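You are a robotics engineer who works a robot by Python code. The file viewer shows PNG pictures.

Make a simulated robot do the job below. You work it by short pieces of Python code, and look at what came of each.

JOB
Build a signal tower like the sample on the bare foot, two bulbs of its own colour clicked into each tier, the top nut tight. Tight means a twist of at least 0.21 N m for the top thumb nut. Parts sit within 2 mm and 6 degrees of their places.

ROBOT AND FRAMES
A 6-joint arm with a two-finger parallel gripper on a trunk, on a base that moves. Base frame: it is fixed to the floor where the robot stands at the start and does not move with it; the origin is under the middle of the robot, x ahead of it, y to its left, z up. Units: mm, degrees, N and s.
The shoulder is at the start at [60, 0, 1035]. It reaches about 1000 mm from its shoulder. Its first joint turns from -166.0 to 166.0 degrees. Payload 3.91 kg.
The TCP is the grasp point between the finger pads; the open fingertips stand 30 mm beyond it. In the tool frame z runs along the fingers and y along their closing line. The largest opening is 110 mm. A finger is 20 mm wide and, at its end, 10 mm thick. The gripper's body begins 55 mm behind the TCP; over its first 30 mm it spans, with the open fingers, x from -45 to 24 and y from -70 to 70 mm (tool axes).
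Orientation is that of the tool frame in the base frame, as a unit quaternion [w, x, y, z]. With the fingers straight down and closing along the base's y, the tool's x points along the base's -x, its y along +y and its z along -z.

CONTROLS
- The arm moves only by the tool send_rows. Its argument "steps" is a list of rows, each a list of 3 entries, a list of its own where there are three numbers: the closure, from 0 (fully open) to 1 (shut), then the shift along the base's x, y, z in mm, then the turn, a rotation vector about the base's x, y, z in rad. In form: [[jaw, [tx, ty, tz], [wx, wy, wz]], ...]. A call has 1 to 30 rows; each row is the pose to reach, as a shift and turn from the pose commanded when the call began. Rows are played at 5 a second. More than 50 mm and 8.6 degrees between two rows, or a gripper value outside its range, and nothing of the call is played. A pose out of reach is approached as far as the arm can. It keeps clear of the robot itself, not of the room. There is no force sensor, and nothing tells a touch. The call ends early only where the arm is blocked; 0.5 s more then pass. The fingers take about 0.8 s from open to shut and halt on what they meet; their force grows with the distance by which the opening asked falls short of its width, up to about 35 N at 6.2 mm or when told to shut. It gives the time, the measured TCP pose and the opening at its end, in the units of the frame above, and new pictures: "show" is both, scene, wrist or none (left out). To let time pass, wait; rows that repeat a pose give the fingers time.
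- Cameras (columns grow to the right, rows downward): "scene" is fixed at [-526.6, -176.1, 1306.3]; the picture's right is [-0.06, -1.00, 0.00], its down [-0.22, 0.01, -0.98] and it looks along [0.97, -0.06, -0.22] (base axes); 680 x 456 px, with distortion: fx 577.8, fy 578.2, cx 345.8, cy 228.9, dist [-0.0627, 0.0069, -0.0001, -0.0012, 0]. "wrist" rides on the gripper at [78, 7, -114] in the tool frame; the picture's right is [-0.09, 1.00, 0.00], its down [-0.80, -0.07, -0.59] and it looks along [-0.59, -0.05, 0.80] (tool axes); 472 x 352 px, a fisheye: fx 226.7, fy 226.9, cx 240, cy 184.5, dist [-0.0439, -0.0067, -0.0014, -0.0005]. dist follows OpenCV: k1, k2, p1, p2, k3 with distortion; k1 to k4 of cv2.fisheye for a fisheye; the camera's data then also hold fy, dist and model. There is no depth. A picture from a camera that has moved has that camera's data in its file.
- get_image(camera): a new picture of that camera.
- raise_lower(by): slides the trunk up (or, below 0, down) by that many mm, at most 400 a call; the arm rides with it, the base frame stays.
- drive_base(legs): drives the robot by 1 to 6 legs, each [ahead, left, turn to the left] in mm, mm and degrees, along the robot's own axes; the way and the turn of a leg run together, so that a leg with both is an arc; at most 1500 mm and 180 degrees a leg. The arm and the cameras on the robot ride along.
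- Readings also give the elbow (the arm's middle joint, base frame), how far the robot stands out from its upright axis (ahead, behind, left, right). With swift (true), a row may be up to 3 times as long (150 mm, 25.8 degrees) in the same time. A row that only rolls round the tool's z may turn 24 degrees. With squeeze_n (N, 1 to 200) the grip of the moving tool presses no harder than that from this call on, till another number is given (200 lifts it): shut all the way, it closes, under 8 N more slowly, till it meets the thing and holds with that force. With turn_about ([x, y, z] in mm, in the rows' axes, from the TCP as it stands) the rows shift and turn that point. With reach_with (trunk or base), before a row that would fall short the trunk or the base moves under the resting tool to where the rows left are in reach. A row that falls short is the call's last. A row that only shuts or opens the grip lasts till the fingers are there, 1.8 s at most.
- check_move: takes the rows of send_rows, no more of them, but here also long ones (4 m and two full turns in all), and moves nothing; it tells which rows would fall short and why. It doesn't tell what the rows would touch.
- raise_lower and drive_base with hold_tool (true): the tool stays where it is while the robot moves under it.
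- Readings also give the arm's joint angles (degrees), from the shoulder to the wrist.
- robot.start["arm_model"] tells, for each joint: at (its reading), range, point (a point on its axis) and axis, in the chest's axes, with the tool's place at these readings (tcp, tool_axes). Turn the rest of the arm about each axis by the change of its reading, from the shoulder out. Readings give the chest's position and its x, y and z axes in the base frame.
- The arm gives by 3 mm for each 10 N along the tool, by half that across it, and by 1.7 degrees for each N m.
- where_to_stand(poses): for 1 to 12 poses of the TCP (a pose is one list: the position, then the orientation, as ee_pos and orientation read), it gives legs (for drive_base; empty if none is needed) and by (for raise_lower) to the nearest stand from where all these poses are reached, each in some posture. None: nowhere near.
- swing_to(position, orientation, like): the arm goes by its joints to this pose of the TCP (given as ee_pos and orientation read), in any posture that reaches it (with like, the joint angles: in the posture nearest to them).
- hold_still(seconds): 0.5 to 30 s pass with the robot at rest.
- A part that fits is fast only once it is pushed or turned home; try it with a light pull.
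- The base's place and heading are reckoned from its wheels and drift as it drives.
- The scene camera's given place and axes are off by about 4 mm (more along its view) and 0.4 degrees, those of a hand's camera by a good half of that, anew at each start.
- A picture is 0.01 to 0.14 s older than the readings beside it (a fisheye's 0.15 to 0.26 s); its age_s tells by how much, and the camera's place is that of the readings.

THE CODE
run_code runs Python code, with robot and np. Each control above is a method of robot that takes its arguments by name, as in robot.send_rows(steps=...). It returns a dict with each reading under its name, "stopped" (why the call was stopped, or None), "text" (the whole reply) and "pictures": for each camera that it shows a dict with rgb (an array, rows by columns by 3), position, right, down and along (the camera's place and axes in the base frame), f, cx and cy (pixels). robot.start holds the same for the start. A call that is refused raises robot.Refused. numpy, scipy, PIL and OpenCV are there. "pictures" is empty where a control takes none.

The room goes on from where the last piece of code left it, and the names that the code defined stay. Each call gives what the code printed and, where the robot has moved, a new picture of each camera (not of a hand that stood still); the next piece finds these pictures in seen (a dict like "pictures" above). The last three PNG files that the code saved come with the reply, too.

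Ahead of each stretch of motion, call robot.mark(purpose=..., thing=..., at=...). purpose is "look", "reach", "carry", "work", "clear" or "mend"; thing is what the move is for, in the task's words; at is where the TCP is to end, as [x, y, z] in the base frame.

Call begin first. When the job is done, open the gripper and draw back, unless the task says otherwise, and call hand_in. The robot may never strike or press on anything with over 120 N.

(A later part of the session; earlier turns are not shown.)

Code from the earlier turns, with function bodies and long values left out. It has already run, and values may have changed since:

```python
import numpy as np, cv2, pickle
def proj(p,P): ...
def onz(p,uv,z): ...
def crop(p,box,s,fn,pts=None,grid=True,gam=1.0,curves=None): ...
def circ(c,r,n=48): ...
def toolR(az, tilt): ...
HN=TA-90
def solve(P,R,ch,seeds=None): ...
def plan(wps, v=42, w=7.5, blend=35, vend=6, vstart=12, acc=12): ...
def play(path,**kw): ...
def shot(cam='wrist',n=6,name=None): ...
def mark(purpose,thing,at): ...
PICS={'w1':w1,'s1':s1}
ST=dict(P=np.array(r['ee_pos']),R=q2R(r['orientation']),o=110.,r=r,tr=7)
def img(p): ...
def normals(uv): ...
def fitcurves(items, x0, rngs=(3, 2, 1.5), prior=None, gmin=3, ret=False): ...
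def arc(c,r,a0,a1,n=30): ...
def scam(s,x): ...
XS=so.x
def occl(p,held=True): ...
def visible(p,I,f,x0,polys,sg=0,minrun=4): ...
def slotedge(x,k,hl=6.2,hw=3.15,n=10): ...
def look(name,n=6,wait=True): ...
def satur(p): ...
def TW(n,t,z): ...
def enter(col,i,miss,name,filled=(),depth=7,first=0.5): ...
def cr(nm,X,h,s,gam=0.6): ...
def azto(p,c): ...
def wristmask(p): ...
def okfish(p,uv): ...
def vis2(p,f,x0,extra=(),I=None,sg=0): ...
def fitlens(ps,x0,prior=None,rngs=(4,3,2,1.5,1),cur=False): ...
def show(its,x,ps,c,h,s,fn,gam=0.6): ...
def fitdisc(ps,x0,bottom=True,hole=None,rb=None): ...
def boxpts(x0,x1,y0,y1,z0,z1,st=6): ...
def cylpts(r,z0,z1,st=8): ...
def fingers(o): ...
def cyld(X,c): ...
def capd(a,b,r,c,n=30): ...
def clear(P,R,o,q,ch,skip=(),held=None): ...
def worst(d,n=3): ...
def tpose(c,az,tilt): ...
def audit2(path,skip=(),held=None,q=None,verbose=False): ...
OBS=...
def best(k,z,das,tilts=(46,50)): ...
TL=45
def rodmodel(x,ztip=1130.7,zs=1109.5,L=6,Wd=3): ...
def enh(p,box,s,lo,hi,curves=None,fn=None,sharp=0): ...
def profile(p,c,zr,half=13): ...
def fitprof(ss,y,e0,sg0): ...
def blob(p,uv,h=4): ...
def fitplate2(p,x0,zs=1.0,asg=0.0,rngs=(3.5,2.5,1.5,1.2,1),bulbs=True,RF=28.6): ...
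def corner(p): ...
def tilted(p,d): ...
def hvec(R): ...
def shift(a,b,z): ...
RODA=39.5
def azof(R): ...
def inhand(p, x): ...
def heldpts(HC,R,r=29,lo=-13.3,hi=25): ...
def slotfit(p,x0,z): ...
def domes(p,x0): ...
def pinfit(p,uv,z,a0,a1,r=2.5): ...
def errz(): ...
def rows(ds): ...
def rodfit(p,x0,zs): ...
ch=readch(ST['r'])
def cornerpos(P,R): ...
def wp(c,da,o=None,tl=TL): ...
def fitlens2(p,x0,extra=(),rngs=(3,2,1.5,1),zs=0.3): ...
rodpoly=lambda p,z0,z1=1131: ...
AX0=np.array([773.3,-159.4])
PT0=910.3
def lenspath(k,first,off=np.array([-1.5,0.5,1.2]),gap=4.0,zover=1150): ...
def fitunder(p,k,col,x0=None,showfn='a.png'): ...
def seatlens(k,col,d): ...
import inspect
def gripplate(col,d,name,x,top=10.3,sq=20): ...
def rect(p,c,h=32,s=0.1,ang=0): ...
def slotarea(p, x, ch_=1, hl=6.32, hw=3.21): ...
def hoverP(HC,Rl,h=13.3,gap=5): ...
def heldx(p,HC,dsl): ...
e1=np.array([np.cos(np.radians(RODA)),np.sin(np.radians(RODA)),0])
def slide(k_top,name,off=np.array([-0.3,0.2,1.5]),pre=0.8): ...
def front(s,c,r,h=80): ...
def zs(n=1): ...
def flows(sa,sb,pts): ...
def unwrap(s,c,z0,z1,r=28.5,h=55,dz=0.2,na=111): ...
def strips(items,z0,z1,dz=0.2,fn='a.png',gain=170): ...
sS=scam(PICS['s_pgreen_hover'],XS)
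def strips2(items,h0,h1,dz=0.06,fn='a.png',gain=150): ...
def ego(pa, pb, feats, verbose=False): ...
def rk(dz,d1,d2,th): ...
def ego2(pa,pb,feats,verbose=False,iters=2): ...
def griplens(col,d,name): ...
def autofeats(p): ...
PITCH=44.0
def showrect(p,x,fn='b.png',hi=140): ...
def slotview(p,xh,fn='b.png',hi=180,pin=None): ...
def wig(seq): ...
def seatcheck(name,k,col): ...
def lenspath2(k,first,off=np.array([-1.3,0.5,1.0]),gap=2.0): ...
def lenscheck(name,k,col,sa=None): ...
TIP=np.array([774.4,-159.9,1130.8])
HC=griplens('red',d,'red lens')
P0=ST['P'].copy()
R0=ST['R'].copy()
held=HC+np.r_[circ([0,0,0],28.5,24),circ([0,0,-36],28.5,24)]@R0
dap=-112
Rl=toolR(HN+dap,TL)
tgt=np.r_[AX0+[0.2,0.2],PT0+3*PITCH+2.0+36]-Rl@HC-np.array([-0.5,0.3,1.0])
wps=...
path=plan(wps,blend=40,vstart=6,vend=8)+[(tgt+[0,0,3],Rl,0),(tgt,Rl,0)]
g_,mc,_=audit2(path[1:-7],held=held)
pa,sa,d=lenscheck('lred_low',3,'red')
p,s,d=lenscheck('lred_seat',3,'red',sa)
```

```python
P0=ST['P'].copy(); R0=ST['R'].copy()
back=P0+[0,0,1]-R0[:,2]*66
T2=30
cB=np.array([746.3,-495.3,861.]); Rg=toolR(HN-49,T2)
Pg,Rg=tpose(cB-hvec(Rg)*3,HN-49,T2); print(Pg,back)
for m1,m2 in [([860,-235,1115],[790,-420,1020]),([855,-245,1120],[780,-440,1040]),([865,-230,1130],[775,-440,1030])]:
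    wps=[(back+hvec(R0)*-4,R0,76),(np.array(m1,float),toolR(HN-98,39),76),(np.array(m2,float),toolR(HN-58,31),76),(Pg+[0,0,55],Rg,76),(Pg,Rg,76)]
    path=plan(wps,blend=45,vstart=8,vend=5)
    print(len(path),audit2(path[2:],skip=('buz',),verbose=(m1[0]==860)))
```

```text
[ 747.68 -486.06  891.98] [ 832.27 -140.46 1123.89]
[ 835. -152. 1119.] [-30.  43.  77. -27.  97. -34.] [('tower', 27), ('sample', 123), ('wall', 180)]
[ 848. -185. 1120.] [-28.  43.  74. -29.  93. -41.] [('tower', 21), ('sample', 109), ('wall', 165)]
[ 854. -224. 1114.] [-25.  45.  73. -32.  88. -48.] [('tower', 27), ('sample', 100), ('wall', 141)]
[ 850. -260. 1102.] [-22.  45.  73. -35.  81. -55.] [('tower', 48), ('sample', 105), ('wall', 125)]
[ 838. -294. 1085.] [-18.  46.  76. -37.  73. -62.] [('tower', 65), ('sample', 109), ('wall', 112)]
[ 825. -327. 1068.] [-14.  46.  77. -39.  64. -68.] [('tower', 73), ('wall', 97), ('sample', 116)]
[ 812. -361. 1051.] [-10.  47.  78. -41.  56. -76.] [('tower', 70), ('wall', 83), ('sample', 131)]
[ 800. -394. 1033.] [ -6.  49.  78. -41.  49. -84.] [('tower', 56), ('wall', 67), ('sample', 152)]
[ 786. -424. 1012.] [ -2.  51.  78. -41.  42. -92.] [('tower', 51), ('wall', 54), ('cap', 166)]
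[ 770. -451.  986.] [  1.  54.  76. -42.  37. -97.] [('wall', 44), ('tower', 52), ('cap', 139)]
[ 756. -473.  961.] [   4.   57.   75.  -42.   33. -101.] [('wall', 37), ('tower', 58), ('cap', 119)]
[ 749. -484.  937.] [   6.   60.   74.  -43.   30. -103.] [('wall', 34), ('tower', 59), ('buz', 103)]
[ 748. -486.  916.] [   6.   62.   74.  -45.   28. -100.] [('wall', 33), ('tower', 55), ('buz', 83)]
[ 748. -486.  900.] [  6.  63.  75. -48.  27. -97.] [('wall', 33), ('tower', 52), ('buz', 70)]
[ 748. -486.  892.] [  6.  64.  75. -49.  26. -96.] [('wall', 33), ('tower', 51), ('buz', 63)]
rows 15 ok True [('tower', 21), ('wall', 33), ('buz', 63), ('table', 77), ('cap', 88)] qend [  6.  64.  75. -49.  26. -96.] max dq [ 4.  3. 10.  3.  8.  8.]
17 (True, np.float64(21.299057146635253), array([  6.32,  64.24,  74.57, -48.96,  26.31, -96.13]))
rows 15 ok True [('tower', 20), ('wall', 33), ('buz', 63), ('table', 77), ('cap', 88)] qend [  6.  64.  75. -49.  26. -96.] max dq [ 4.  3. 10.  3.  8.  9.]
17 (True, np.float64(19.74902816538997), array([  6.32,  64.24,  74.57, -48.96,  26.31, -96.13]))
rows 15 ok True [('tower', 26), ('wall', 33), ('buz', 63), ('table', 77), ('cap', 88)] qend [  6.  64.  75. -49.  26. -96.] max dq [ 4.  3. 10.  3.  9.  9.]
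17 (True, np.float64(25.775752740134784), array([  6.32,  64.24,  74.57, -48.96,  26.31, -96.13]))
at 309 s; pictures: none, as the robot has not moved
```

```python
mark('clear','red lens',back)
play([(P0+[0,0,0.6],R0,0),(P0+[0,0,0.6],R0,76)]) if errz()>2 else play([(P0,R0,76)])
path=plan(wps,blend=45,vstart=8,vend=5)
mark('reach','buzzer',Pg)
play(path)
p=look('buz_pre',n=10)
cb_=np.array([746.3,-495.3,871.])
crop(p,(175,115,315,245),7,'a.png',gam=1.0,curves=[proj(p,circ(cb_,25.3,60)),proj(p,circ(cb_-[0,0,3],28.5,60))]+[proj(p,slotedge(np.r_[cb_,126.5],k)) for k in range(4)])
s=scam(shot('scene',name='s_buz_pre',n=24),XS); sL=s
strips([(sS,(1078,-216)),(s,AX0)],885,1100,dz=0.21,fn='b.png',gain=200)
```

```text
t 309.9 cmd [ 788.02 -155.27 1076.22] err [-1.32 -0.83  1.48] rot [-0.06  0.28 -0.18] open 76.5 q [-27.8  42.   86.7 -27.5  88.9 -30.5] chz 1109.1 
t 314.2 cmd [ 747.68 -486.06  891.98] err [-1.58 -0.74  1.12] rot [ 0.16 -0.17  0.06] open 76.5 q [  6.4  63.8  75.  -48.8  26.2 -96.3] chz 1108.7 
buz_pre off [-1.09 -0.61  0.67]
at 315 s; pictures: scene, wrist, a.png, b.png
```

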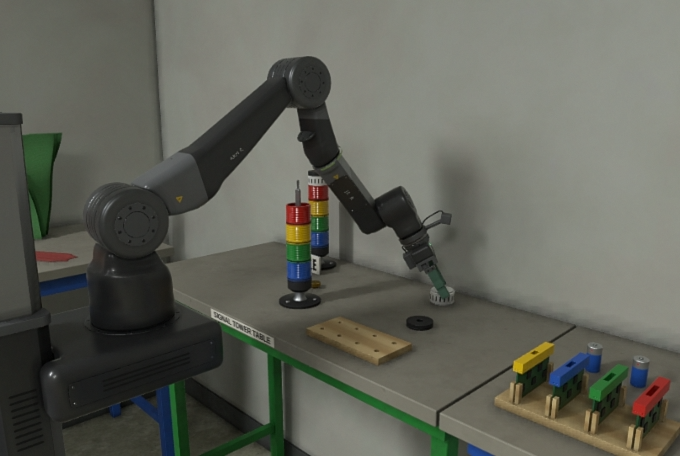

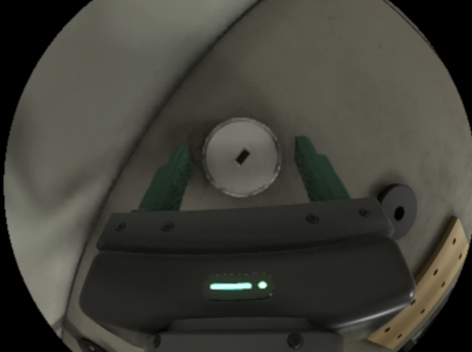

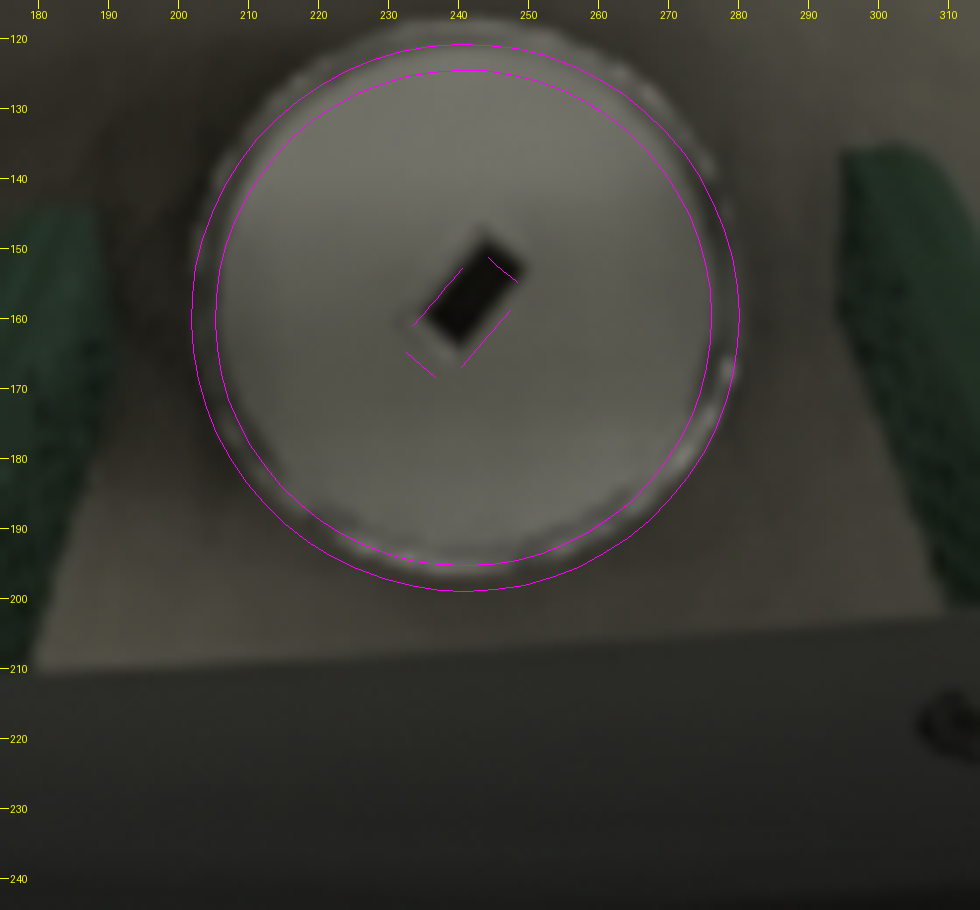

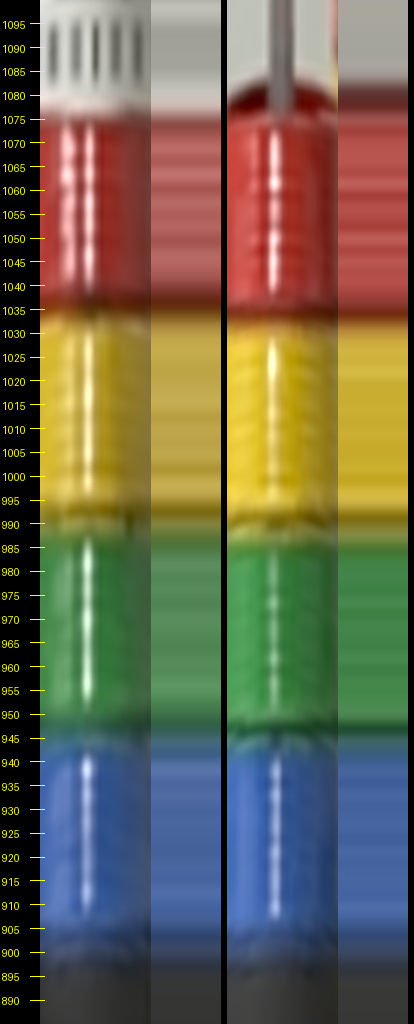

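```python
def fitbuz(p,x0,zs=1.0,show='a.png'):
    L=img(p).mean(2); x=np.array(x0[:3],float); z0=x[2]; polys=occl(p,False)
    def inward(f):
        uv=proj(p,f(x)); c=proj(p,x)[0]; return 1 if (normals(uv)*(c-uv)).sum()>0 else -1
    for rg in (3,2,1.5,1):
        f=lambda x:arc(x-[0,0,3],28.5,0,355,72)
        its=visible(p,L,f,x,polys,sg=inward(f))
        x,rms=fitcurves(its,x,rngs=(rg,),gmin=1.0,prior=lambda x:np.r_[(x[2]-z0)*zs])
    return x,rms,[proj(p,f(x)) for _,_,f,_ in its]
c0=onz(p,(242,156.5),871)
x,rms,cs=fitbuz(p,c0); print(c0,x,rms,tilted(p,x-corner(p)))
sl,e=slotarea(p,np.r_[x[:2],840,126.5],3); print(sl,e)
xs=np.r_[sl[:2],840,sl[2]]
enh(p,(195,112,290,202),11,20,140,curves=cs+[proj(p,circ(x,25.3,60))]+[proj(p,slotedge(xs,k)) for k in range(4)]+[proj(p,slotedge(np.r_[x,sl[2]],k)) for k in range(4)],fn='a.png',sharp=0.5)
```

```text
[ 744.76 -497.47  871.  ] [ 745.56 -497.53  873.58] 0.3601867132198752 [ 4.64 -0.55 11.93]
[ 745.6  -498.07  128.07    6.27    3.17    1.11] 2.3429711308994383
at 315 s; pictures: a.png
```

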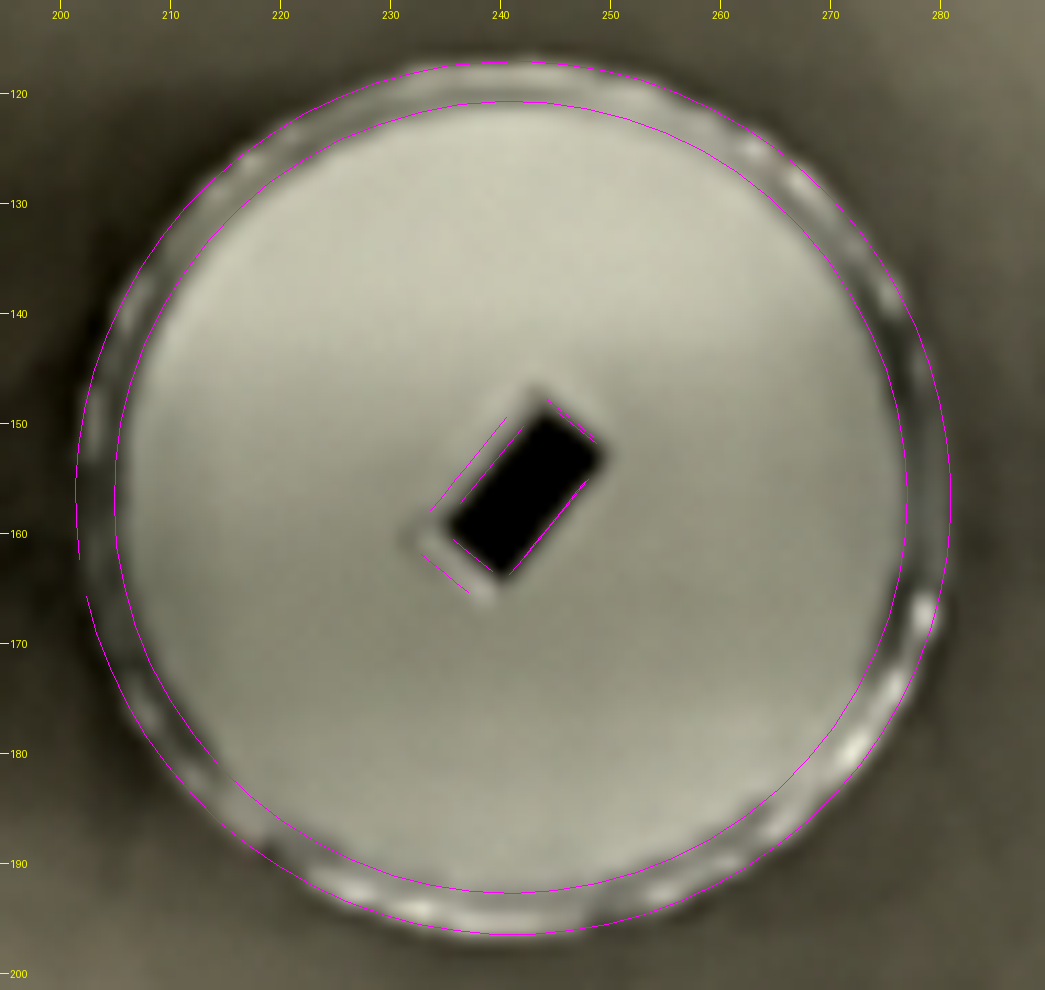

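```python
d=tilted(p,np.array([745.6,-497.7,872.])-corner(p))-[3,0,0]; print(d)
p=gripplate('buz',d,'buzzer',None,top=23,sq=20)
x,rms,cs=fitbuz(p,np.r_[745.6,-497.7,872.],zs=1.0); print(x,rms,tilted(p,x-corner(p)))
sl,e=slotarea(p,np.r_[x[:2],840.3,128],3); print(sl,e)
xs=np.r_[sl[:2],840.3,sl[2]]
enh(p,(192,107,292,207),10,20,150,curves=cs+[proj(p,circ(x,25.3,60))]+[proj(p,slotedge(xs,k)) for k in range(4)]+[proj(p,slotedge(np.r_[x,sl[2]],k)) for k in range(4)],fn='a.png',sharp=0.5)
```

```text
[ 1.8  -0.61 10.34]
t 316.6 cmd [ 748.02 -487.94  879.32] err [-1.02  1.24  3.08] rot [ 0.26  0.05 -0.  ] open 55.6 q [  6.5  65.2  74.7 -50.3  25.6 -94.8] chz 1108.7 
pbuz_grip off [-1.55  0.85  2.43]
opening 55.5
[ 744.75 -496.74  874.51] 0.4440458893961912 [ 3.59  0.27 23.76]
[ 744.86 -497.    127.32    6.54    3.41    1.13] 3.1347635718316766
at 317 s; pictures: scene, wrist, a.png
```

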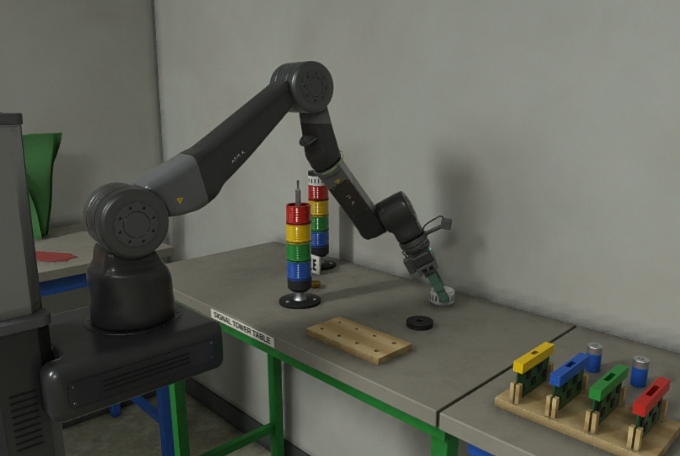

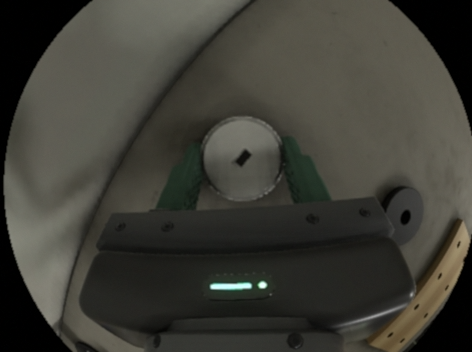

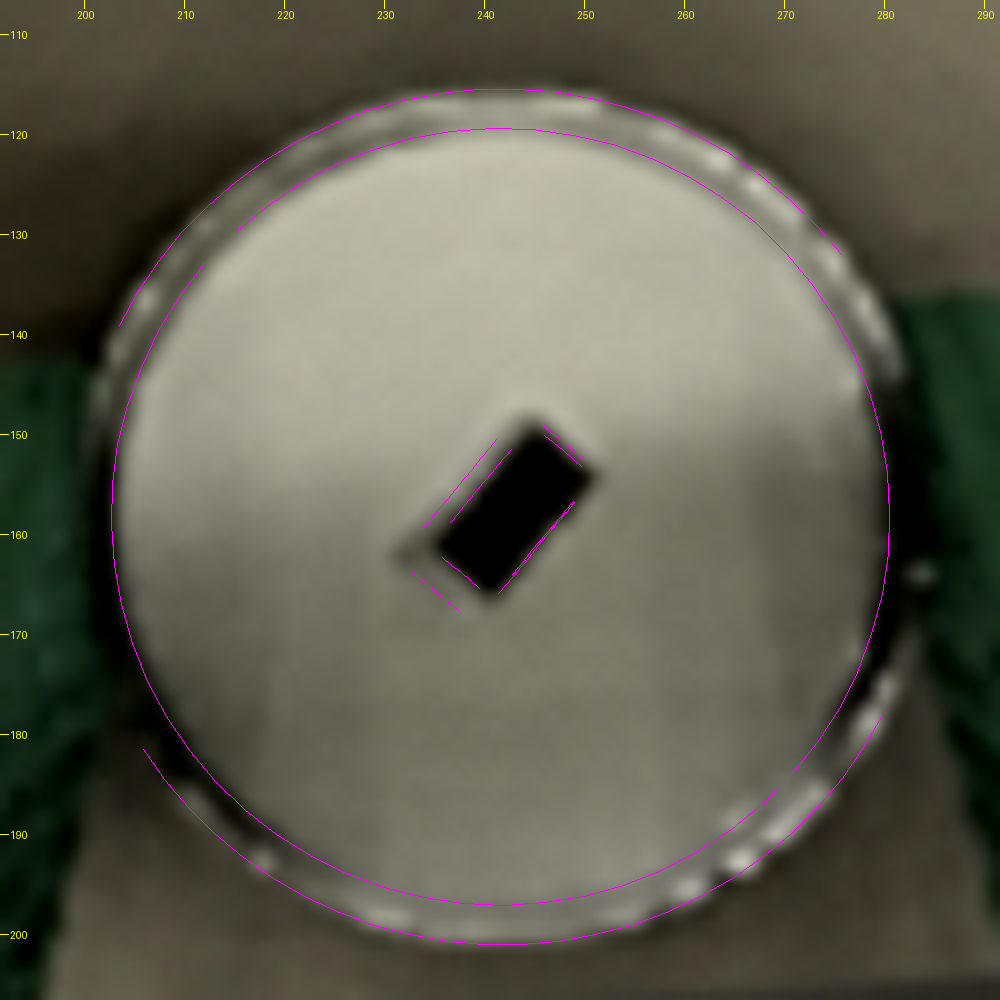

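```python
xb=np.array([744.8,-496.85,872.7,127.4]); HC,dsl=inhand(p,xb); print(HC,dsl); BH=32.0
OBS.pop('buz',None)
Rl=toolR(RODA-180-dsl,T2)
OFFR=np.array([-0.8,0.3,0.8])
Ph=hoverP(HC,Rl,h=BH,gap=4.5); P0=ST['P'].copy(); R0=ST['R'].copy(); print(Ph,azof(Rl)-HN)
held=HC+np.r_[circ([0,0,0],28.5,24),circ([0,0,-32],28.5,24)]@R0
for m1 in ([775,-380,1090.],[785,-370,1100.],[770,-400,1100.]):
    wps=[(P0+[0,0,70],R0,None),(np.array(m1),R0,None),(Ph+[0,-48,20],Rl,None),(Ph+[0,0,10],Rl,None),(Ph,Rl,None)]
    path=plan(wps,blend=40,vstart=6,vend=4)
    print(len(path),audit2(path[1:],held=held,verbose=(m1[0]==775)))
print([(np.round(P+R@HC-[0,0,32],0).tolist()) for P,R,o in path[-8:]])
```

```text
[ 4.1   0.21 12.77] -44.013419336862796
[ 776.53 -150.35 1175.51] -46.986580663137204
[ 748. -488.  912.] [   6.   62.   74.  -46.   28. -100.] [('wall', 39), ('tower', 56), ('table', 97)]
[ 749. -484.  943.] [   6.   59.   74.  -42.   31. -103.] [('wall', 41), ('tower', 61), ('cap', 117)]
[ 753. -467.  976.] [   4.   55.   77.  -40.   33. -105.] [('wall', 52), ('tower', 63), ('cap', 133)]
[ 759. -443. 1007.] [   2.   50.   79.  -39.   35. -104.] [('tower', 62), ('wall', 66), ('cap', 153)]
[ 765. -420. 1038.] [   0.   46.   82.  -38.   38. -104.] [('tower', 65), ('wall', 80), ('cap', 178)]
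[ 771. -396. 1069.] [  -2.   42.   83.  -36.   41. -104.] [('tower', 74), ('wall', 95), ('cap', 207)]
[ 774. -367. 1095.] [  -5.   37.   86.  -35.   43. -104.] [('tower', 82), ('wall', 114), ('sample', 217)]
[ 775. -334. 1117.] [  -7.   33.   89.  -35.   45. -102.] [('tower', 91), ('wall', 138), ('sample', 219)]
[ 776. -300. 1136.] [ -10.   29.   92.  -35.   48. -101.] [('tower', 72), ('wall', 164), ('sample', 215)]
[ 776. -266. 1156.] [-14.  24.  95. -34.  51. -99.] [('tower', 60), ('wall', 190), ('sample', 216)]
[ 776. -233. 1176.] [-18.  20.  97. -34.  54. -98.] [('tower', 48), ('wall', 215), ('sample', 223)]
[ 776. -204. 1190.] [-21.  17.  98. -33.  57. -96.] [('tower', 26), ('sample', 233), ('wall', 237)]
[ 777. -180. 1191.] [-24.  15. 100. -34.  58. -93.] [('tower', 19), ('sample', 239), ('wall', 255)]
[ 777. -160. 1188.] [-27.  14. 102. -34.  59. -90.] [('tower', 19), ('sample', 241), ('wall', 270)]
[ 777. -151. 1182.] [-28.  14. 103. -34.  59. -88.] [('tower', 22), ('sample', 242), ('wall', 277)]
[ 777. -150. 1176.] [-28.  15. 104. -35.  58. -87.] [('tower', 20), ('sample', 241), ('wall', 278)]
rows 16 ok True [('tower', 19), ('wall', 39), ('table', 97), ('cap', 106), ('board', 199)] qend [-28.  15. 104. -35.  58. -87.] max dq [4. 4. 3. 5. 3. 5.]
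17 (True, np.float64(18.839600898891216), array([-28.09,  14.61, 104.06, -34.77,  57.76, -87.48]))
rows 16 ok True [('tower', 19), ('wall', 39), ('table', 97), ('cap', 106), ('board', 199)] qend [-28.  15. 104. -35.  58. -87.] max dq [4. 4. 3. 5. 3. 5.]
17 (True, np.float64(18.804649241939526), array([-28.09,  14.61, 104.06, -34.77,  57.76, -87.48]))
rows 16 ok True [('tower', 19), ('wall', 39), ('table', 98), ('cap', 106), ('board', 199)] qend [-28.  15. 104. -35.  58. -87.] max dq [4. 4. 4. 5. 3. 5.]
17 (True, np.float64(18.680331109921806), array([-28.09,  14.61, 104.06, -34.77,  57.76, -87.48]))
[[771.0, -318.0, 1102.0], [773.0, -282.0, 1120.0], [774.0, -246.0, 1136.0], [775.0, -216.0, 1149.0], [775.0, -191.0, 1151.0], [775.0, -171.0, 1147.0], [775.0, -160.0, 1141.0], [775.0, -160.0, 1134.0]]
at 317 s; pictures: none, as the robot has not moved
```

```python
wps=[(P0+[0,0,70],R0,None),(np.array([775,-380,1090.]),R0,None),(Ph+[0,-48,20],Rl,None),(Ph+[0,0,10],Rl,None),(Ph,Rl,None)]
path=plan(wps,blend=40,vstart=6,vend=4)
mark('carry','buzzer',Ph); play(path)
def buzview(name):
    p=look(name,n=12); xh=heldx(p,HC,dsl); xb=xh-[0,0,BH,0]; print('by grip',xh,'gap',xb[2]-TIP[2])
    cs=[proj(p,circ([xh[0],xh[1],1130.8],2.5,24))]+[proj(p,slotedge(xb,k)) for k in range(4)]+[proj(p,slotedge(xh,k)) for k in range(4)]
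    enh(p,(227,142,257,172),30,0,220,curves=cs,fn='a.png',sharp=0.8)
    s=scam(shot('scene',name='s_'+name,n=12),XS); u,v=proj(s,TIP)[0].round()
    enh(s,(u-22,v-22,u+22,v+28),18,0,220,fn='b.png',sharp=0.5,curves=[front(s,xb[:3],25.2,90),proj(s,[[774.2,-159.9,1130.8],[774.2,-159.9,1110]])])
    return p,s,xh
p,s,xh=buzview('buz_hover')
```

```text
t 321.0 cmd [ 776.53 -150.35 1175.51] err [-1.03  1.45  0.99] rot [ 0.28  0.19 -0.28] open 55.5 q [-28.2  14.4 104.  -34.4  58.3 -87.6] chz 1109.4 
buz_hover off [-0.88  2.12  1.38]
by grip [ 774.27 -158.04 1167.85  -50.99] gap 5.050106132977589
at 321 s; pictures: scene, wrist, a.png, b.png
```

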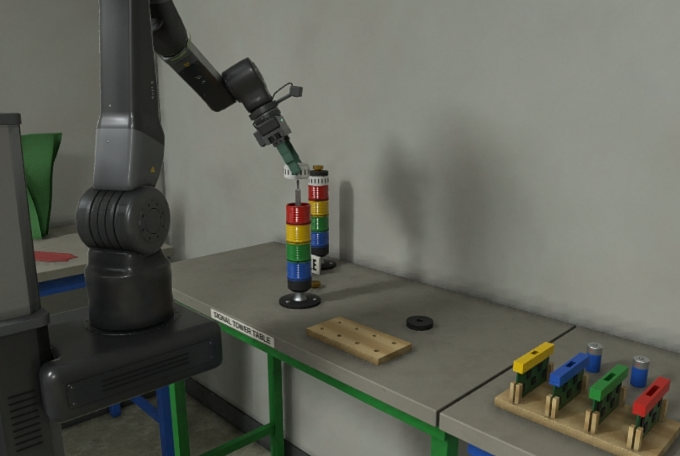

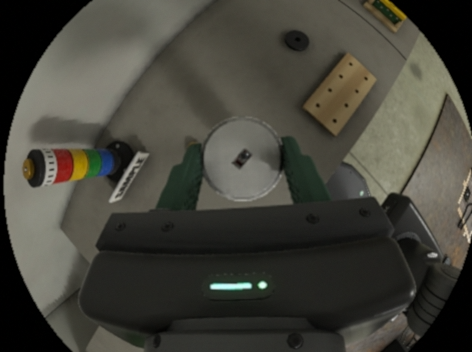

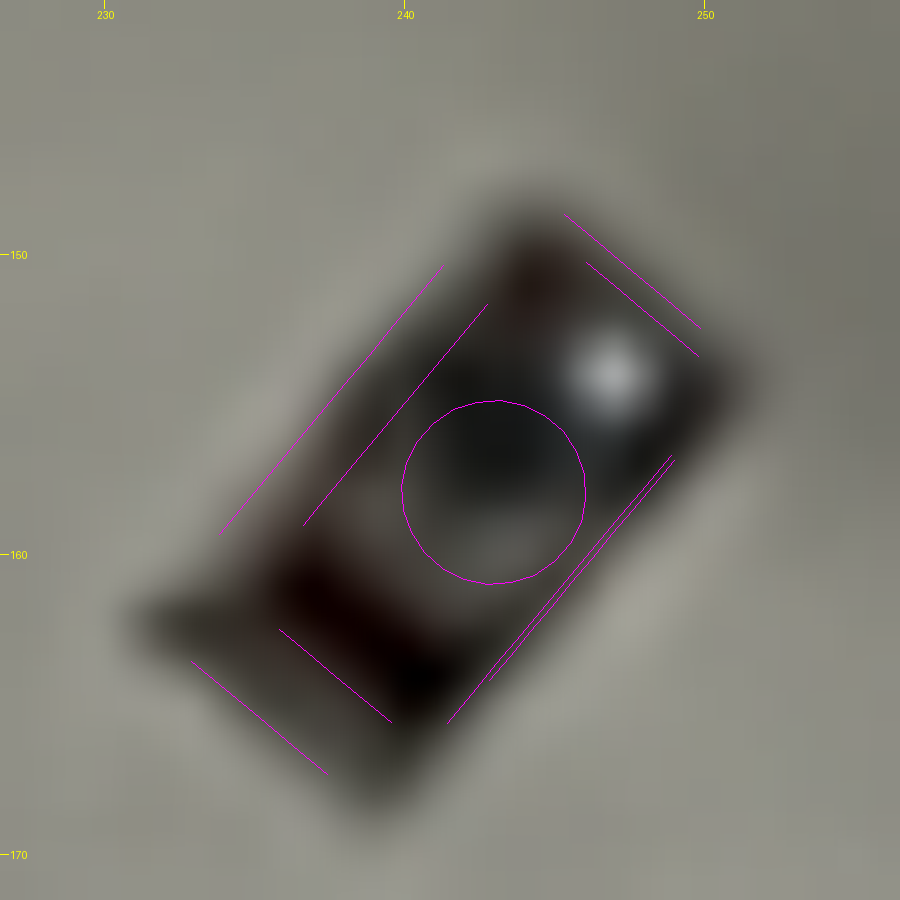

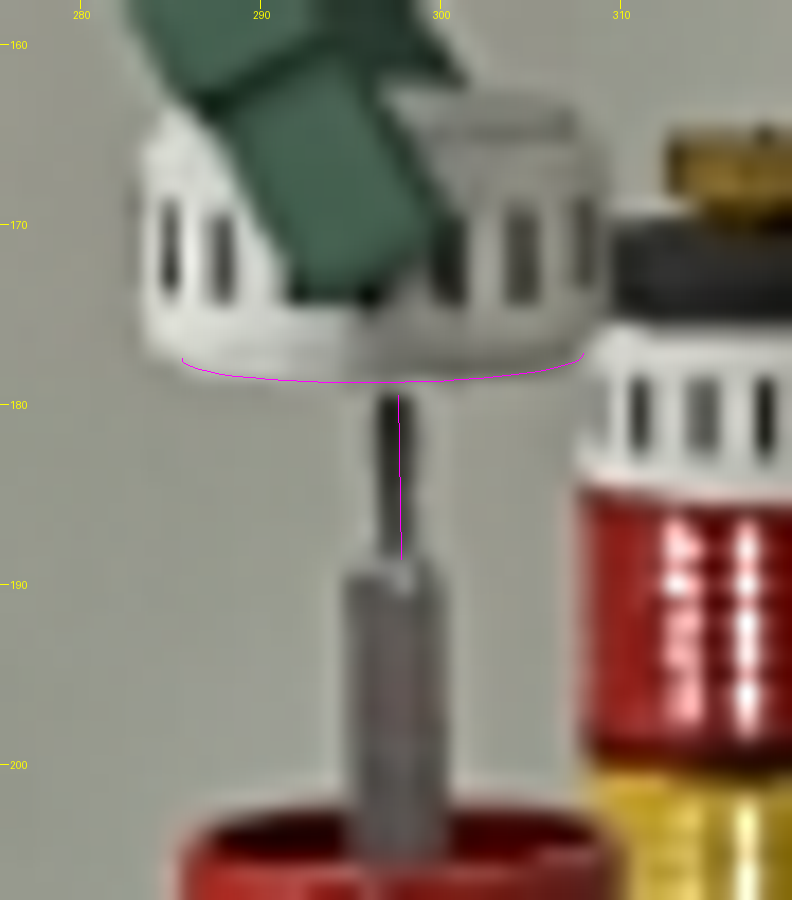

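```python
pin=onz(p,(243.0,155.8),1130.8); dd=(pin-xh[:3])*[1,1,0]; print(pin,dd)
P1=ST['P'].copy(); R=ST['R']; dd=dd*0.92
mark('carry','buzzer',P1+dd+[0,0,-22])
play([(P1+dd*0.7+[0,0,-1.5],R,0),(P1+dd+[0,0,-4],R,0),(P1+dd+[0,0,-6.5],R,0),(P1+dd+[0,0,-9],R,0)])
print('errz',errz())
if errz()<3.0: rows([(0,0,-6),(0,0,-13)])
p,s,xh=buzview('buz_pin')
```

```text
[ 773.92 -159.74 1130.8 ] [-0.35 -1.7  -0.  ]
t 323.1 cmd [ 776.21 -151.92 1166.51] err [-0.91  1.22  0.49] rot [ 0.27  0.03 -0.24] open 55.5 q [-27.8  15.2 105.  -35.   56.6 -86.7] chz 1109.4 
errz 0.48746682146202147
t 323.8 cmd [ 776.21 -151.92 1153.51] err [-2.51  1.02  1.09] rot [ 0.2   0.11 -0.26] open 55.5 q [-27.6  16.2 106.3 -36.   54.6 -85.2] chz 1109.4 
buz_pin off [-2.18  0.48  1.29]
by grip [ 772.65 -161.24 1145.75  -50.93] gap -17.050539586088007
at 324 s; pictures: scene, wrist, a.png, b.png
```

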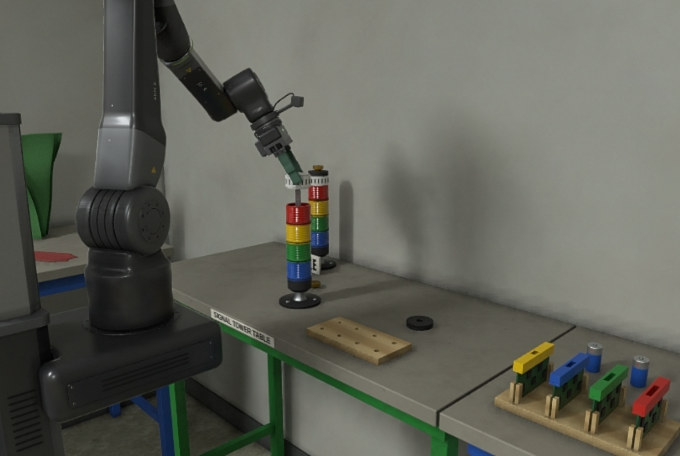

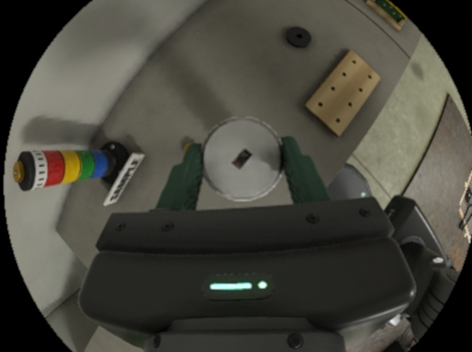

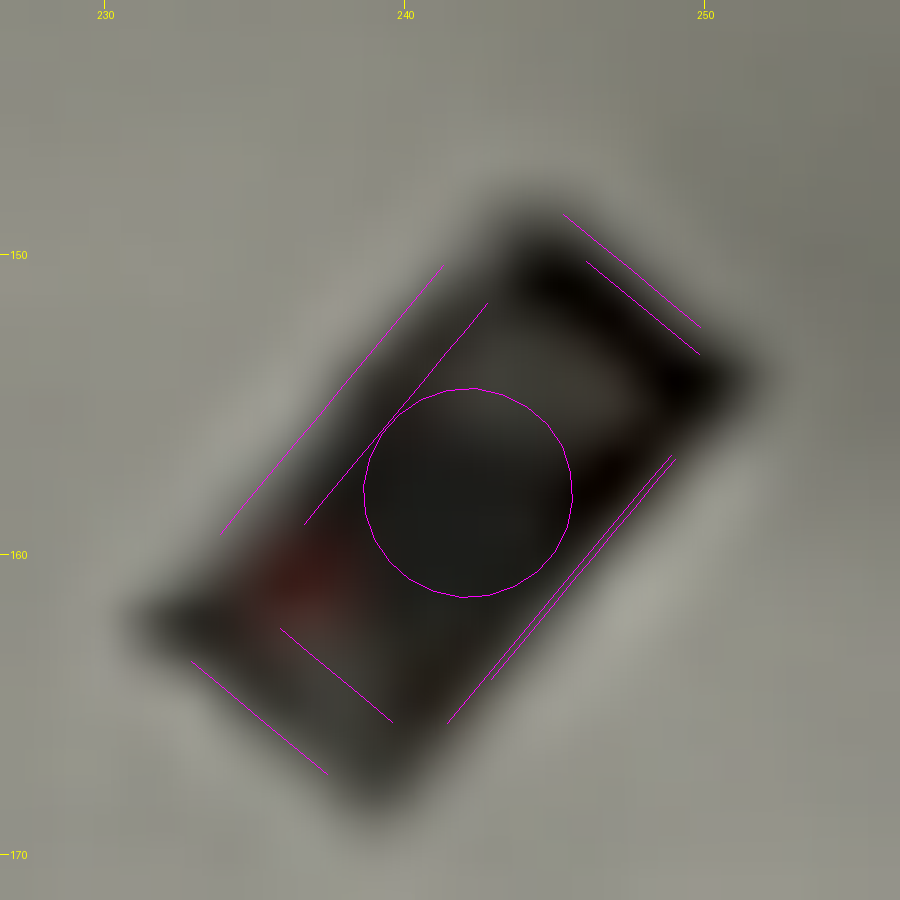

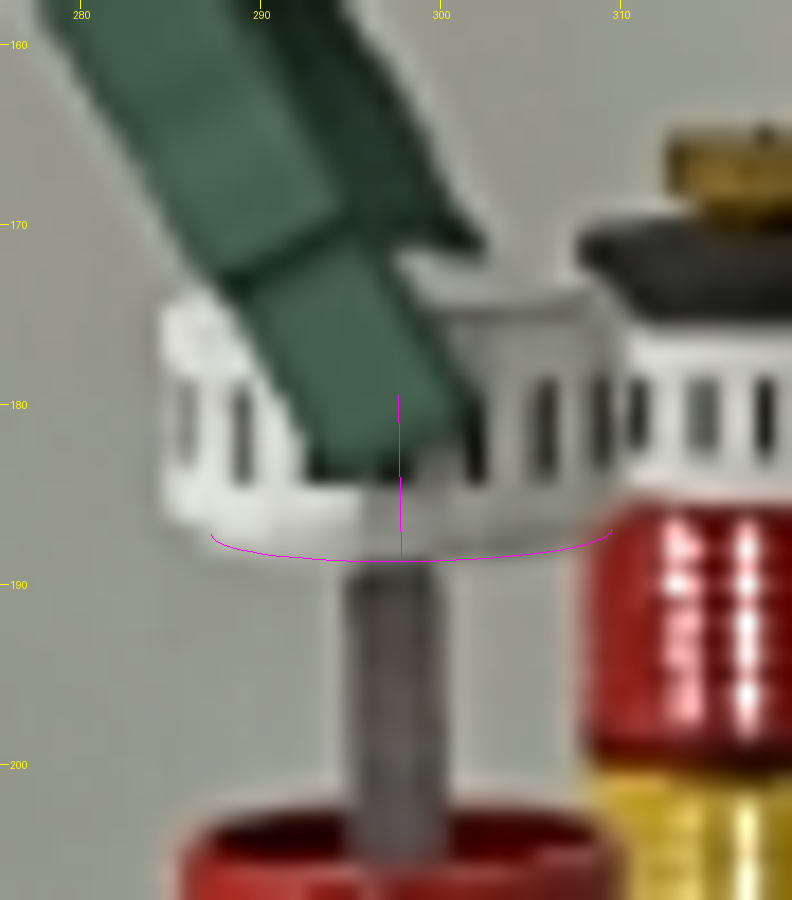

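```python
P1=ST['P'].copy(); dd=e1*0.9
play([(P1+dd*0.7+[0,0,-2.5],R,0),(P1+dd+[0,0,-6],R,0),(P1+dd+[0,0,-10],R,0)])
print('errz',errz())
if errz()<3.0:
    P2=ST['P'].copy(); top=(P2+R@HC)[2]; dz=1104.6-1.3-top; tgt=P2+[-0.2,0.2,dz]
    mark('carry','buzzer',tgt)
    play([(P2+(tgt-P2)*f,R,0) for f in (0.22,0.5,0.72,0.86,0.94,1.0)])
pa=look('buz_seat',n=10); xh=heldx(pa,HC,dsl); print('by grip',xh)
sa=scam(shot('scene',name='s_buz_seat',n=24),XS)
strips([(sS,(1078,-216)),(sa,AX0+[0.5,-0.3]),(sL,AX0+[0.5,-0.3])],1055,1125,dz=0.08,fn='a.png',gain=230)
u,v=proj(sa,[773,-159,1090])[0].round(); enh(sa,(u-22,v-22,u+32,v+22),18,0,220,fn='b.png',sharp=0.5)
```

```text
t 325.2 cmd [ 776.9  -151.34 1143.51] err [0.6  0.94 0.89] rot [ 0.29  0.3  -0.48] open 55.5 q [-27.6  17.3 107.1 -36.7  53.2 -83.9] chz 1109.4 
errz 0.8874668214621124
t 326.7 cmd [ 776.7  -151.14 1112.31] err [-0.    0.84  1.29] rot [ 0.12  0.04 -0.24] open 55.5 q [-27.2  20.1 110.  -39.7  48.3 -79.8] chz 1109.4 
buz_seat off [-1.04  0.53  1.18]
by grip [ 774.3  -160.43 1104.46  -50.74]
at 327 s; pictures: scene, wrist, a.png, b.png
```

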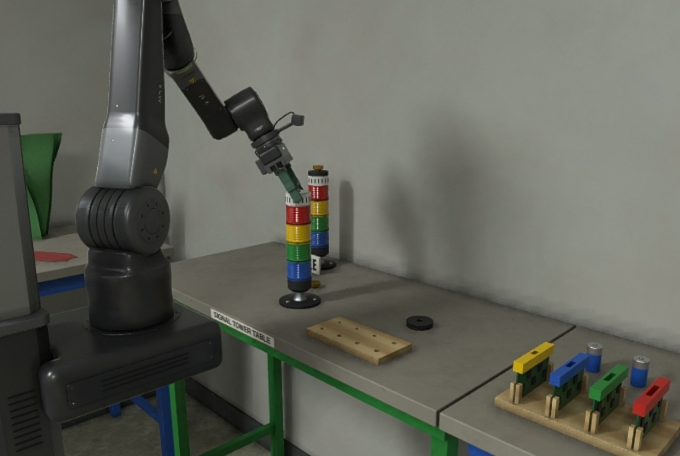

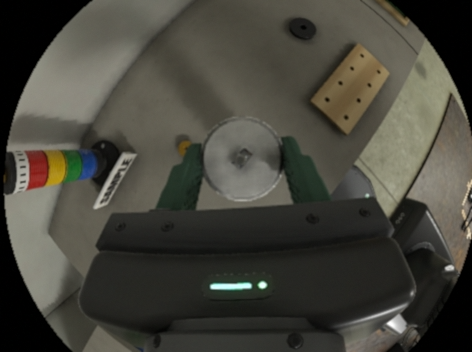

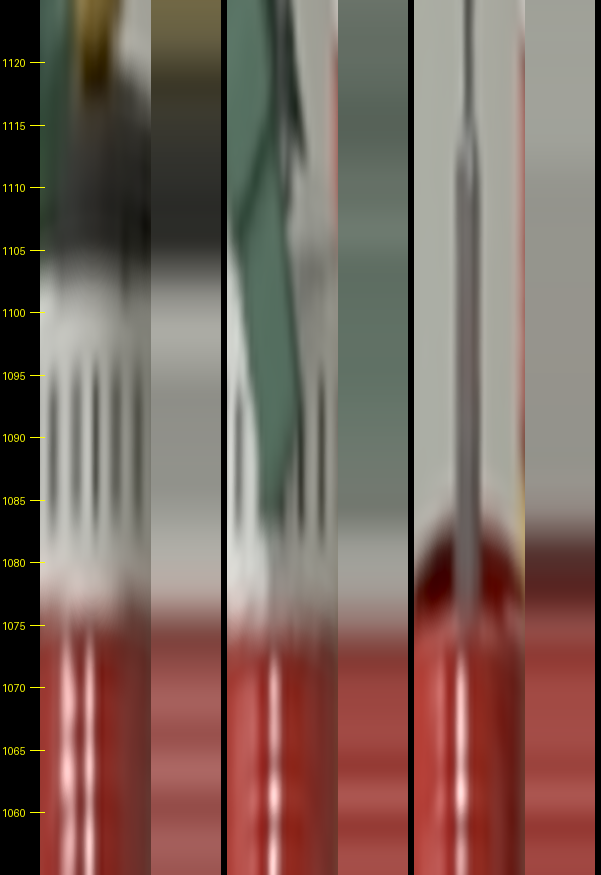

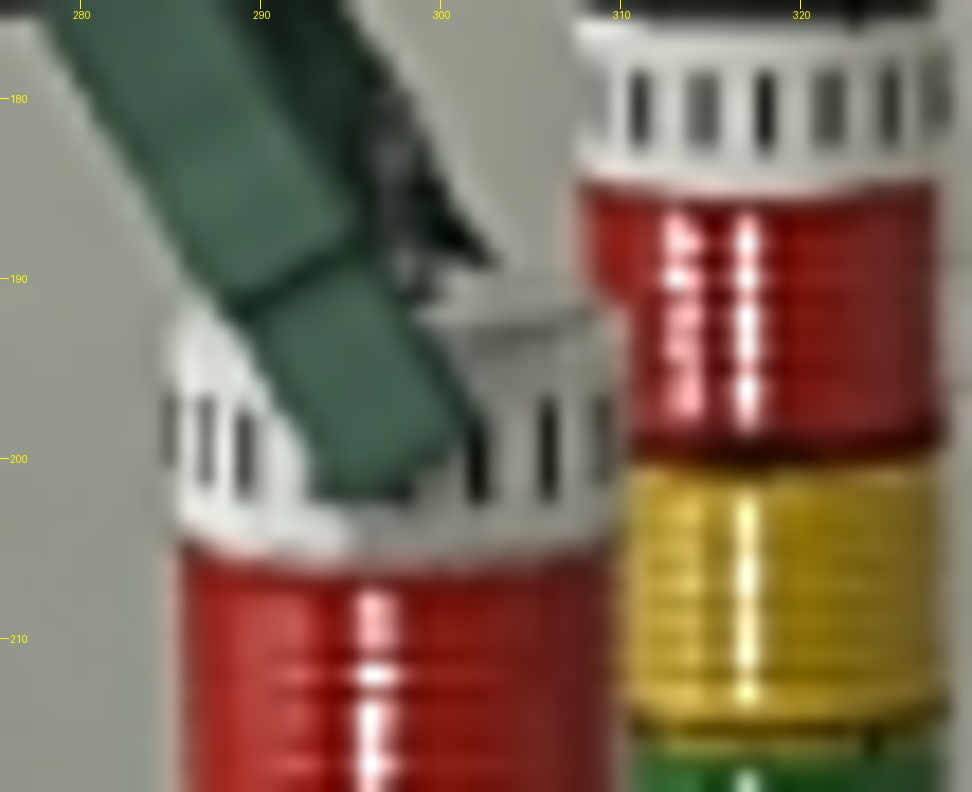

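```python
OBS['tower']=[OBS['tower'][0],(773,-159.3,29,1116),OBS['tower'][2]]
keep=OBS.pop('nut')
for tl in (0,10,20,30):
    for da in (-180,-150,-120,-100,-80,-60,-40,-20,0,20,45,90,135):
        P,R=tpose([880,-198,844],HN+da,tl); so=solve(P,R,ch)
        out=[(q.round().astype(int).tolist(),worst(clear(P,R,45,q,ch))[:2]) for q in so if q[4]>0]
        out=[o for o in out if o[1][0][1]>0]
        if out: print(tl,da,out)
OBS['nut']=keep
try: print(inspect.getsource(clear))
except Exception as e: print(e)
```

```text
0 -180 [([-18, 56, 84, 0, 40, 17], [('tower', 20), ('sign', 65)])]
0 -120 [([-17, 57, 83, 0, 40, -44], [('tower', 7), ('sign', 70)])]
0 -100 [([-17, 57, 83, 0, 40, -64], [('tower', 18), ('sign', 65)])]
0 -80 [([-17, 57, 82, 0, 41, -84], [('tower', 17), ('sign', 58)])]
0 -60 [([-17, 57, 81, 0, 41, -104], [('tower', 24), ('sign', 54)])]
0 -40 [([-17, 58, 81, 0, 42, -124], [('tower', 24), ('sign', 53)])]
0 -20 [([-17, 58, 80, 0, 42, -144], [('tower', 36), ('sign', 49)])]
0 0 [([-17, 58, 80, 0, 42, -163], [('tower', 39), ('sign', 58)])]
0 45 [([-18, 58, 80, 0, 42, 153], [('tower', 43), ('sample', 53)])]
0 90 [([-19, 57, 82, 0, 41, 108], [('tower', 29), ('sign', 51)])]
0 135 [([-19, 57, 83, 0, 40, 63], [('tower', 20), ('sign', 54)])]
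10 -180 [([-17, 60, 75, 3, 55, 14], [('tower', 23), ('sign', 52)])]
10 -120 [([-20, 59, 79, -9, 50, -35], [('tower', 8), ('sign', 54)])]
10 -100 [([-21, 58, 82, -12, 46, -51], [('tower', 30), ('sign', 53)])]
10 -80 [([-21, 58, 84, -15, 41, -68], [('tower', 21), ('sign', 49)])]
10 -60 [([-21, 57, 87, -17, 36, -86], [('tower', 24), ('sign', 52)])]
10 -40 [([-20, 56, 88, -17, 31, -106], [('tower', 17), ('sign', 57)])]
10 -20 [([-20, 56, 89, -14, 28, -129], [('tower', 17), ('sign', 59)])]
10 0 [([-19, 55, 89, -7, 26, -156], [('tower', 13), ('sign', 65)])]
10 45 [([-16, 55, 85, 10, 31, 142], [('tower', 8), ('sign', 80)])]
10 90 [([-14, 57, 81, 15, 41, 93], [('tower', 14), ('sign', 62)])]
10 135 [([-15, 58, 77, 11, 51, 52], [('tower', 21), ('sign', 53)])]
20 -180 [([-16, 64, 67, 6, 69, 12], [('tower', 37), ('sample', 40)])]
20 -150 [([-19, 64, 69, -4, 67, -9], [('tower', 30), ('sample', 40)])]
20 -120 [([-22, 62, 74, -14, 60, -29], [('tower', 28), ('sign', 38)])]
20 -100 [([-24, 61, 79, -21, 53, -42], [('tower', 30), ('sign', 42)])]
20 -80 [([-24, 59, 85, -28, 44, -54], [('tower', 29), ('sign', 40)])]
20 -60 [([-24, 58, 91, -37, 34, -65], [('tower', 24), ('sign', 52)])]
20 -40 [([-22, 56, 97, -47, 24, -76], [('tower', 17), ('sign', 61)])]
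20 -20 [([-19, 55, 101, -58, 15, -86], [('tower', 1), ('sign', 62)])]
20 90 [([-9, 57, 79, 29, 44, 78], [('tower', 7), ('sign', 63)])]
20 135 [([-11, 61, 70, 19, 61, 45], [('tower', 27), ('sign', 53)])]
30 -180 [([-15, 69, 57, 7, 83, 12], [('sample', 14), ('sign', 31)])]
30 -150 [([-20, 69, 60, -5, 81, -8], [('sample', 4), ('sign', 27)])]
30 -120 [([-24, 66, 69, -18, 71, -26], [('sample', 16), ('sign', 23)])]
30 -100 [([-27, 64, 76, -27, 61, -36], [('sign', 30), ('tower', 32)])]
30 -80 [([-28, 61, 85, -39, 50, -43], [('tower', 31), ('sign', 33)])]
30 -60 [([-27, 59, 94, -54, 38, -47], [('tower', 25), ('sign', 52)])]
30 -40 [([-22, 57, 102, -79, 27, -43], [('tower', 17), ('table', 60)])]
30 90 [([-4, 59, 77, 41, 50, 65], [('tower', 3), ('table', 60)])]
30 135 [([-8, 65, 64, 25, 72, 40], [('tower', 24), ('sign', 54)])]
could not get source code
at 327 s; pictures: none, as the robot has not moved
```

```python
P0=ST['P'].copy(); R0=ST['R'].copy()
OBS['tower']=[OBS['tower'][0],(773,-159.3,29,1105),OBS['tower'][2]]
Rg=toolR(HN-72,T2)
Pg,Rg=tpose(np.array([603.6,-412,856.])-hvec(Rg)*1.5,HN-72,T2); print(Pg)
for m0,m1,m2 in [(P0+[-4,8,62],[715,-215,1180],[620,-370,1010]),(P0+[-4,4,66],[700,-225,1170],[615,-380,1000]),(P0+[-4,4,66],[690,-220,1160],[612,-385,1000])]:
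    wps=[(m0,R0,76),(np.array(m1,float),toolR(HN-54,30),76),(np.array(m2,float),Rg,76),(Pg+[0,0,50],Rg,76),(Pg,Rg,76)]
    path=plan(wps,blend=45,vstart=8,vend=5)
    print(len(path),audit2(path[1:],skip=('cap',),verbose=(m1[0]==700)))
```

```text
[ 607.7  -405.32  886.98]
rows 16 ok True [('tower', 13), ('board', 54), ('table', 72), ('cap', 75), ('wall', 181)] qend [ 15.  57.  98. -74.  26. -55.] max dq [6. 5. 3. 5. 5. 5.]
17 (True, np.float64(12.654048476971639), array([ 14.75,  57.21,  97.55, -73.79,  25.74, -55.12]))
[ 774. -149. 1149.] [-28.  17. 107. -37.  53. -84.] [('tower', 13), ('sample', 236), ('nut', 271)]
[ 765. -156. 1172.] [-26.  14. 105. -35.  56. -88.] [('tower', 25), ('sample', 240), ('wall', 273)]
[ 742. -180. 1175.] [-21.  14. 105. -35.  56. -90.] [('tower', 30), ('sample', 259), ('wall', 269)]
[ 716. -209. 1170.] [-16.  15. 105. -35.  53. -93.] [('tower', 51), ('wall', 264), ('sample', 277)]
[ 695. -236. 1155.] [-11.  17. 106. -36.  50. -93.] [('tower', 57), ('wall', 256), ('board', 271)]
[ 680. -262. 1129.] [ -6.  21. 106. -38.  46. -91.] [('tower', 61), ('board', 245), ('wall', 246)]
[ 666. -287. 1102.] [ -2.  25. 106. -41.  42. -88.] [('tower', 67), ('board', 218), ('wall', 236)]
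[ 652. -313. 1074.] [  1.  30. 105. -44.  39. -84.] [('tower', 61), ('board', 191), ('wall', 225)]
[ 638. -338. 1046.] [  5.  35. 103. -47.  37. -81.] [('tower', 51), ('board', 164), ('wall', 215)]
[ 624. -363. 1018.] [  8.  39. 101. -50.  35. -78.] [('tower', 50), ('board', 139), ('wall', 203)]
[ 614. -384.  987.] [ 11.  44.  99. -54.  33. -74.] [('tower', 54), ('board', 112), ('table', 172)]
[ 610. -397.  957.] [ 12.  49.  98. -59.  30. -70.] [('tower', 63), ('board', 89), ('cap', 140)]
[ 608. -404.  930.] [ 13.  52.  98. -63.  28. -65.] [('tower', 70), ('board', 74), ('cap', 114)]
[ 608. -405.  910.] [ 14.  55.  98. -68.  27. -61.] [('board', 64), ('tower', 73), ('cap', 94)]
[ 608. -405.  895.] [ 15.  56.  98. -72.  26. -57.] [('board', 58), ('tower', 76), ('table', 80)]
[ 608. -405.  887.] [ 15.  57.  98. -74.  26. -55.] [('board', 54), ('table', 72), ('cap', 75)]
rows 16 ok True [('tower', 13), ('board', 54), ('table', 72), ('cap', 75), ('wall', 181)] qend [ 15.  57.  98. -74.  26. -55.] max dq [6. 5. 3. 5. 5. 5.]
17 (True, np.float64(13.072776074182684), array([ 14.75,  57.21,  97.55, -73.79,  25.74, -55.12]))
rows 16 ok True [('tower', 13), ('board', 54), ('table', 72), ('cap', 75), ('wall', 181)] qend [ 15.  57.  98. -74.  26. -55.] max dq [6. 5. 3. 5. 5. 5.]
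17 (True, np.float64(13.093843642665206), array([ 14.75,  57.21,  97.55, -73.79,  25.74, -55.12]))
at 327 s; pictures: none, as the robot has not moved
```

```python
wps=[(P0+[-2,4,72],R0,76),(np.array([700,-225,1172.]),toolR(HN-54,30),76),(np.array([615,-380,1000.]),Rg,76),(Pg+[0,0,50],Rg,76),(Pg,Rg,76)]
mark('clear','buzzer',wps[0][0])
play([(P0,R0,76)])
path=plan(wps,blend=40,vstart=8,vend=5)
g_,mc,_=audit2(path[2:],skip=('cap',)); assert g_ and mc>18
mark('reach','cap',Pg); play(path)
p=look('cap_pre',n=12)
cc=np.array([603.6,-412,850.5])
enh(p,(190,105,295,210),9,0,130,curves=[proj(p,circ(cc,28.5,60)),proj(p,circ(cc,6.5,30))],fn='a.png',sharp=0.5)
s=scam(shot('scene',name='s_cap_pre',n=24),XS); sB=s
strips([(sS,(1078,-216)),(s,AX0+[0.5,-0.3])],1030,1135,dz=0.11,fn='b.png',gain=230)
u,v=proj(s,[773,-159,1100])[0].round(); enh(s,(u-22,v-26,u+32,v+22),18,0,220,fn='c.png',sharp=0.5)
```

```text
t 328.0 cmd [ 776.7  -151.14 1112.31] err [-1.9  -0.66  2.19] rot [ 0.12  0.04 -0.24] open 75.5 q [-27.   20.1 110.  -39.7  48.2 -79.9] chz 1109.4 
rows 15 ok True [('tower', 29), ('board', 54), ('table', 72), ('cap', 75), ('wall', 181)] qend [ 15.  57.  98. -74.  26. -55.] max dq [6. 6. 5. 5. 9. 8.]
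t 332.4 cmd [ 607.7  -405.32  886.98] err [0.   0.72 2.72] rot [ 0.35  0.21 -0.01] open 75.5 q [ 14.6  56.7  98.  -73.2  25.9 -55.7] chz 1109.9 
cap_pre off [-1.04  0.23  1.55]
at 333 s; pictures: scene, wrist, a.png, b.png, c.png
```

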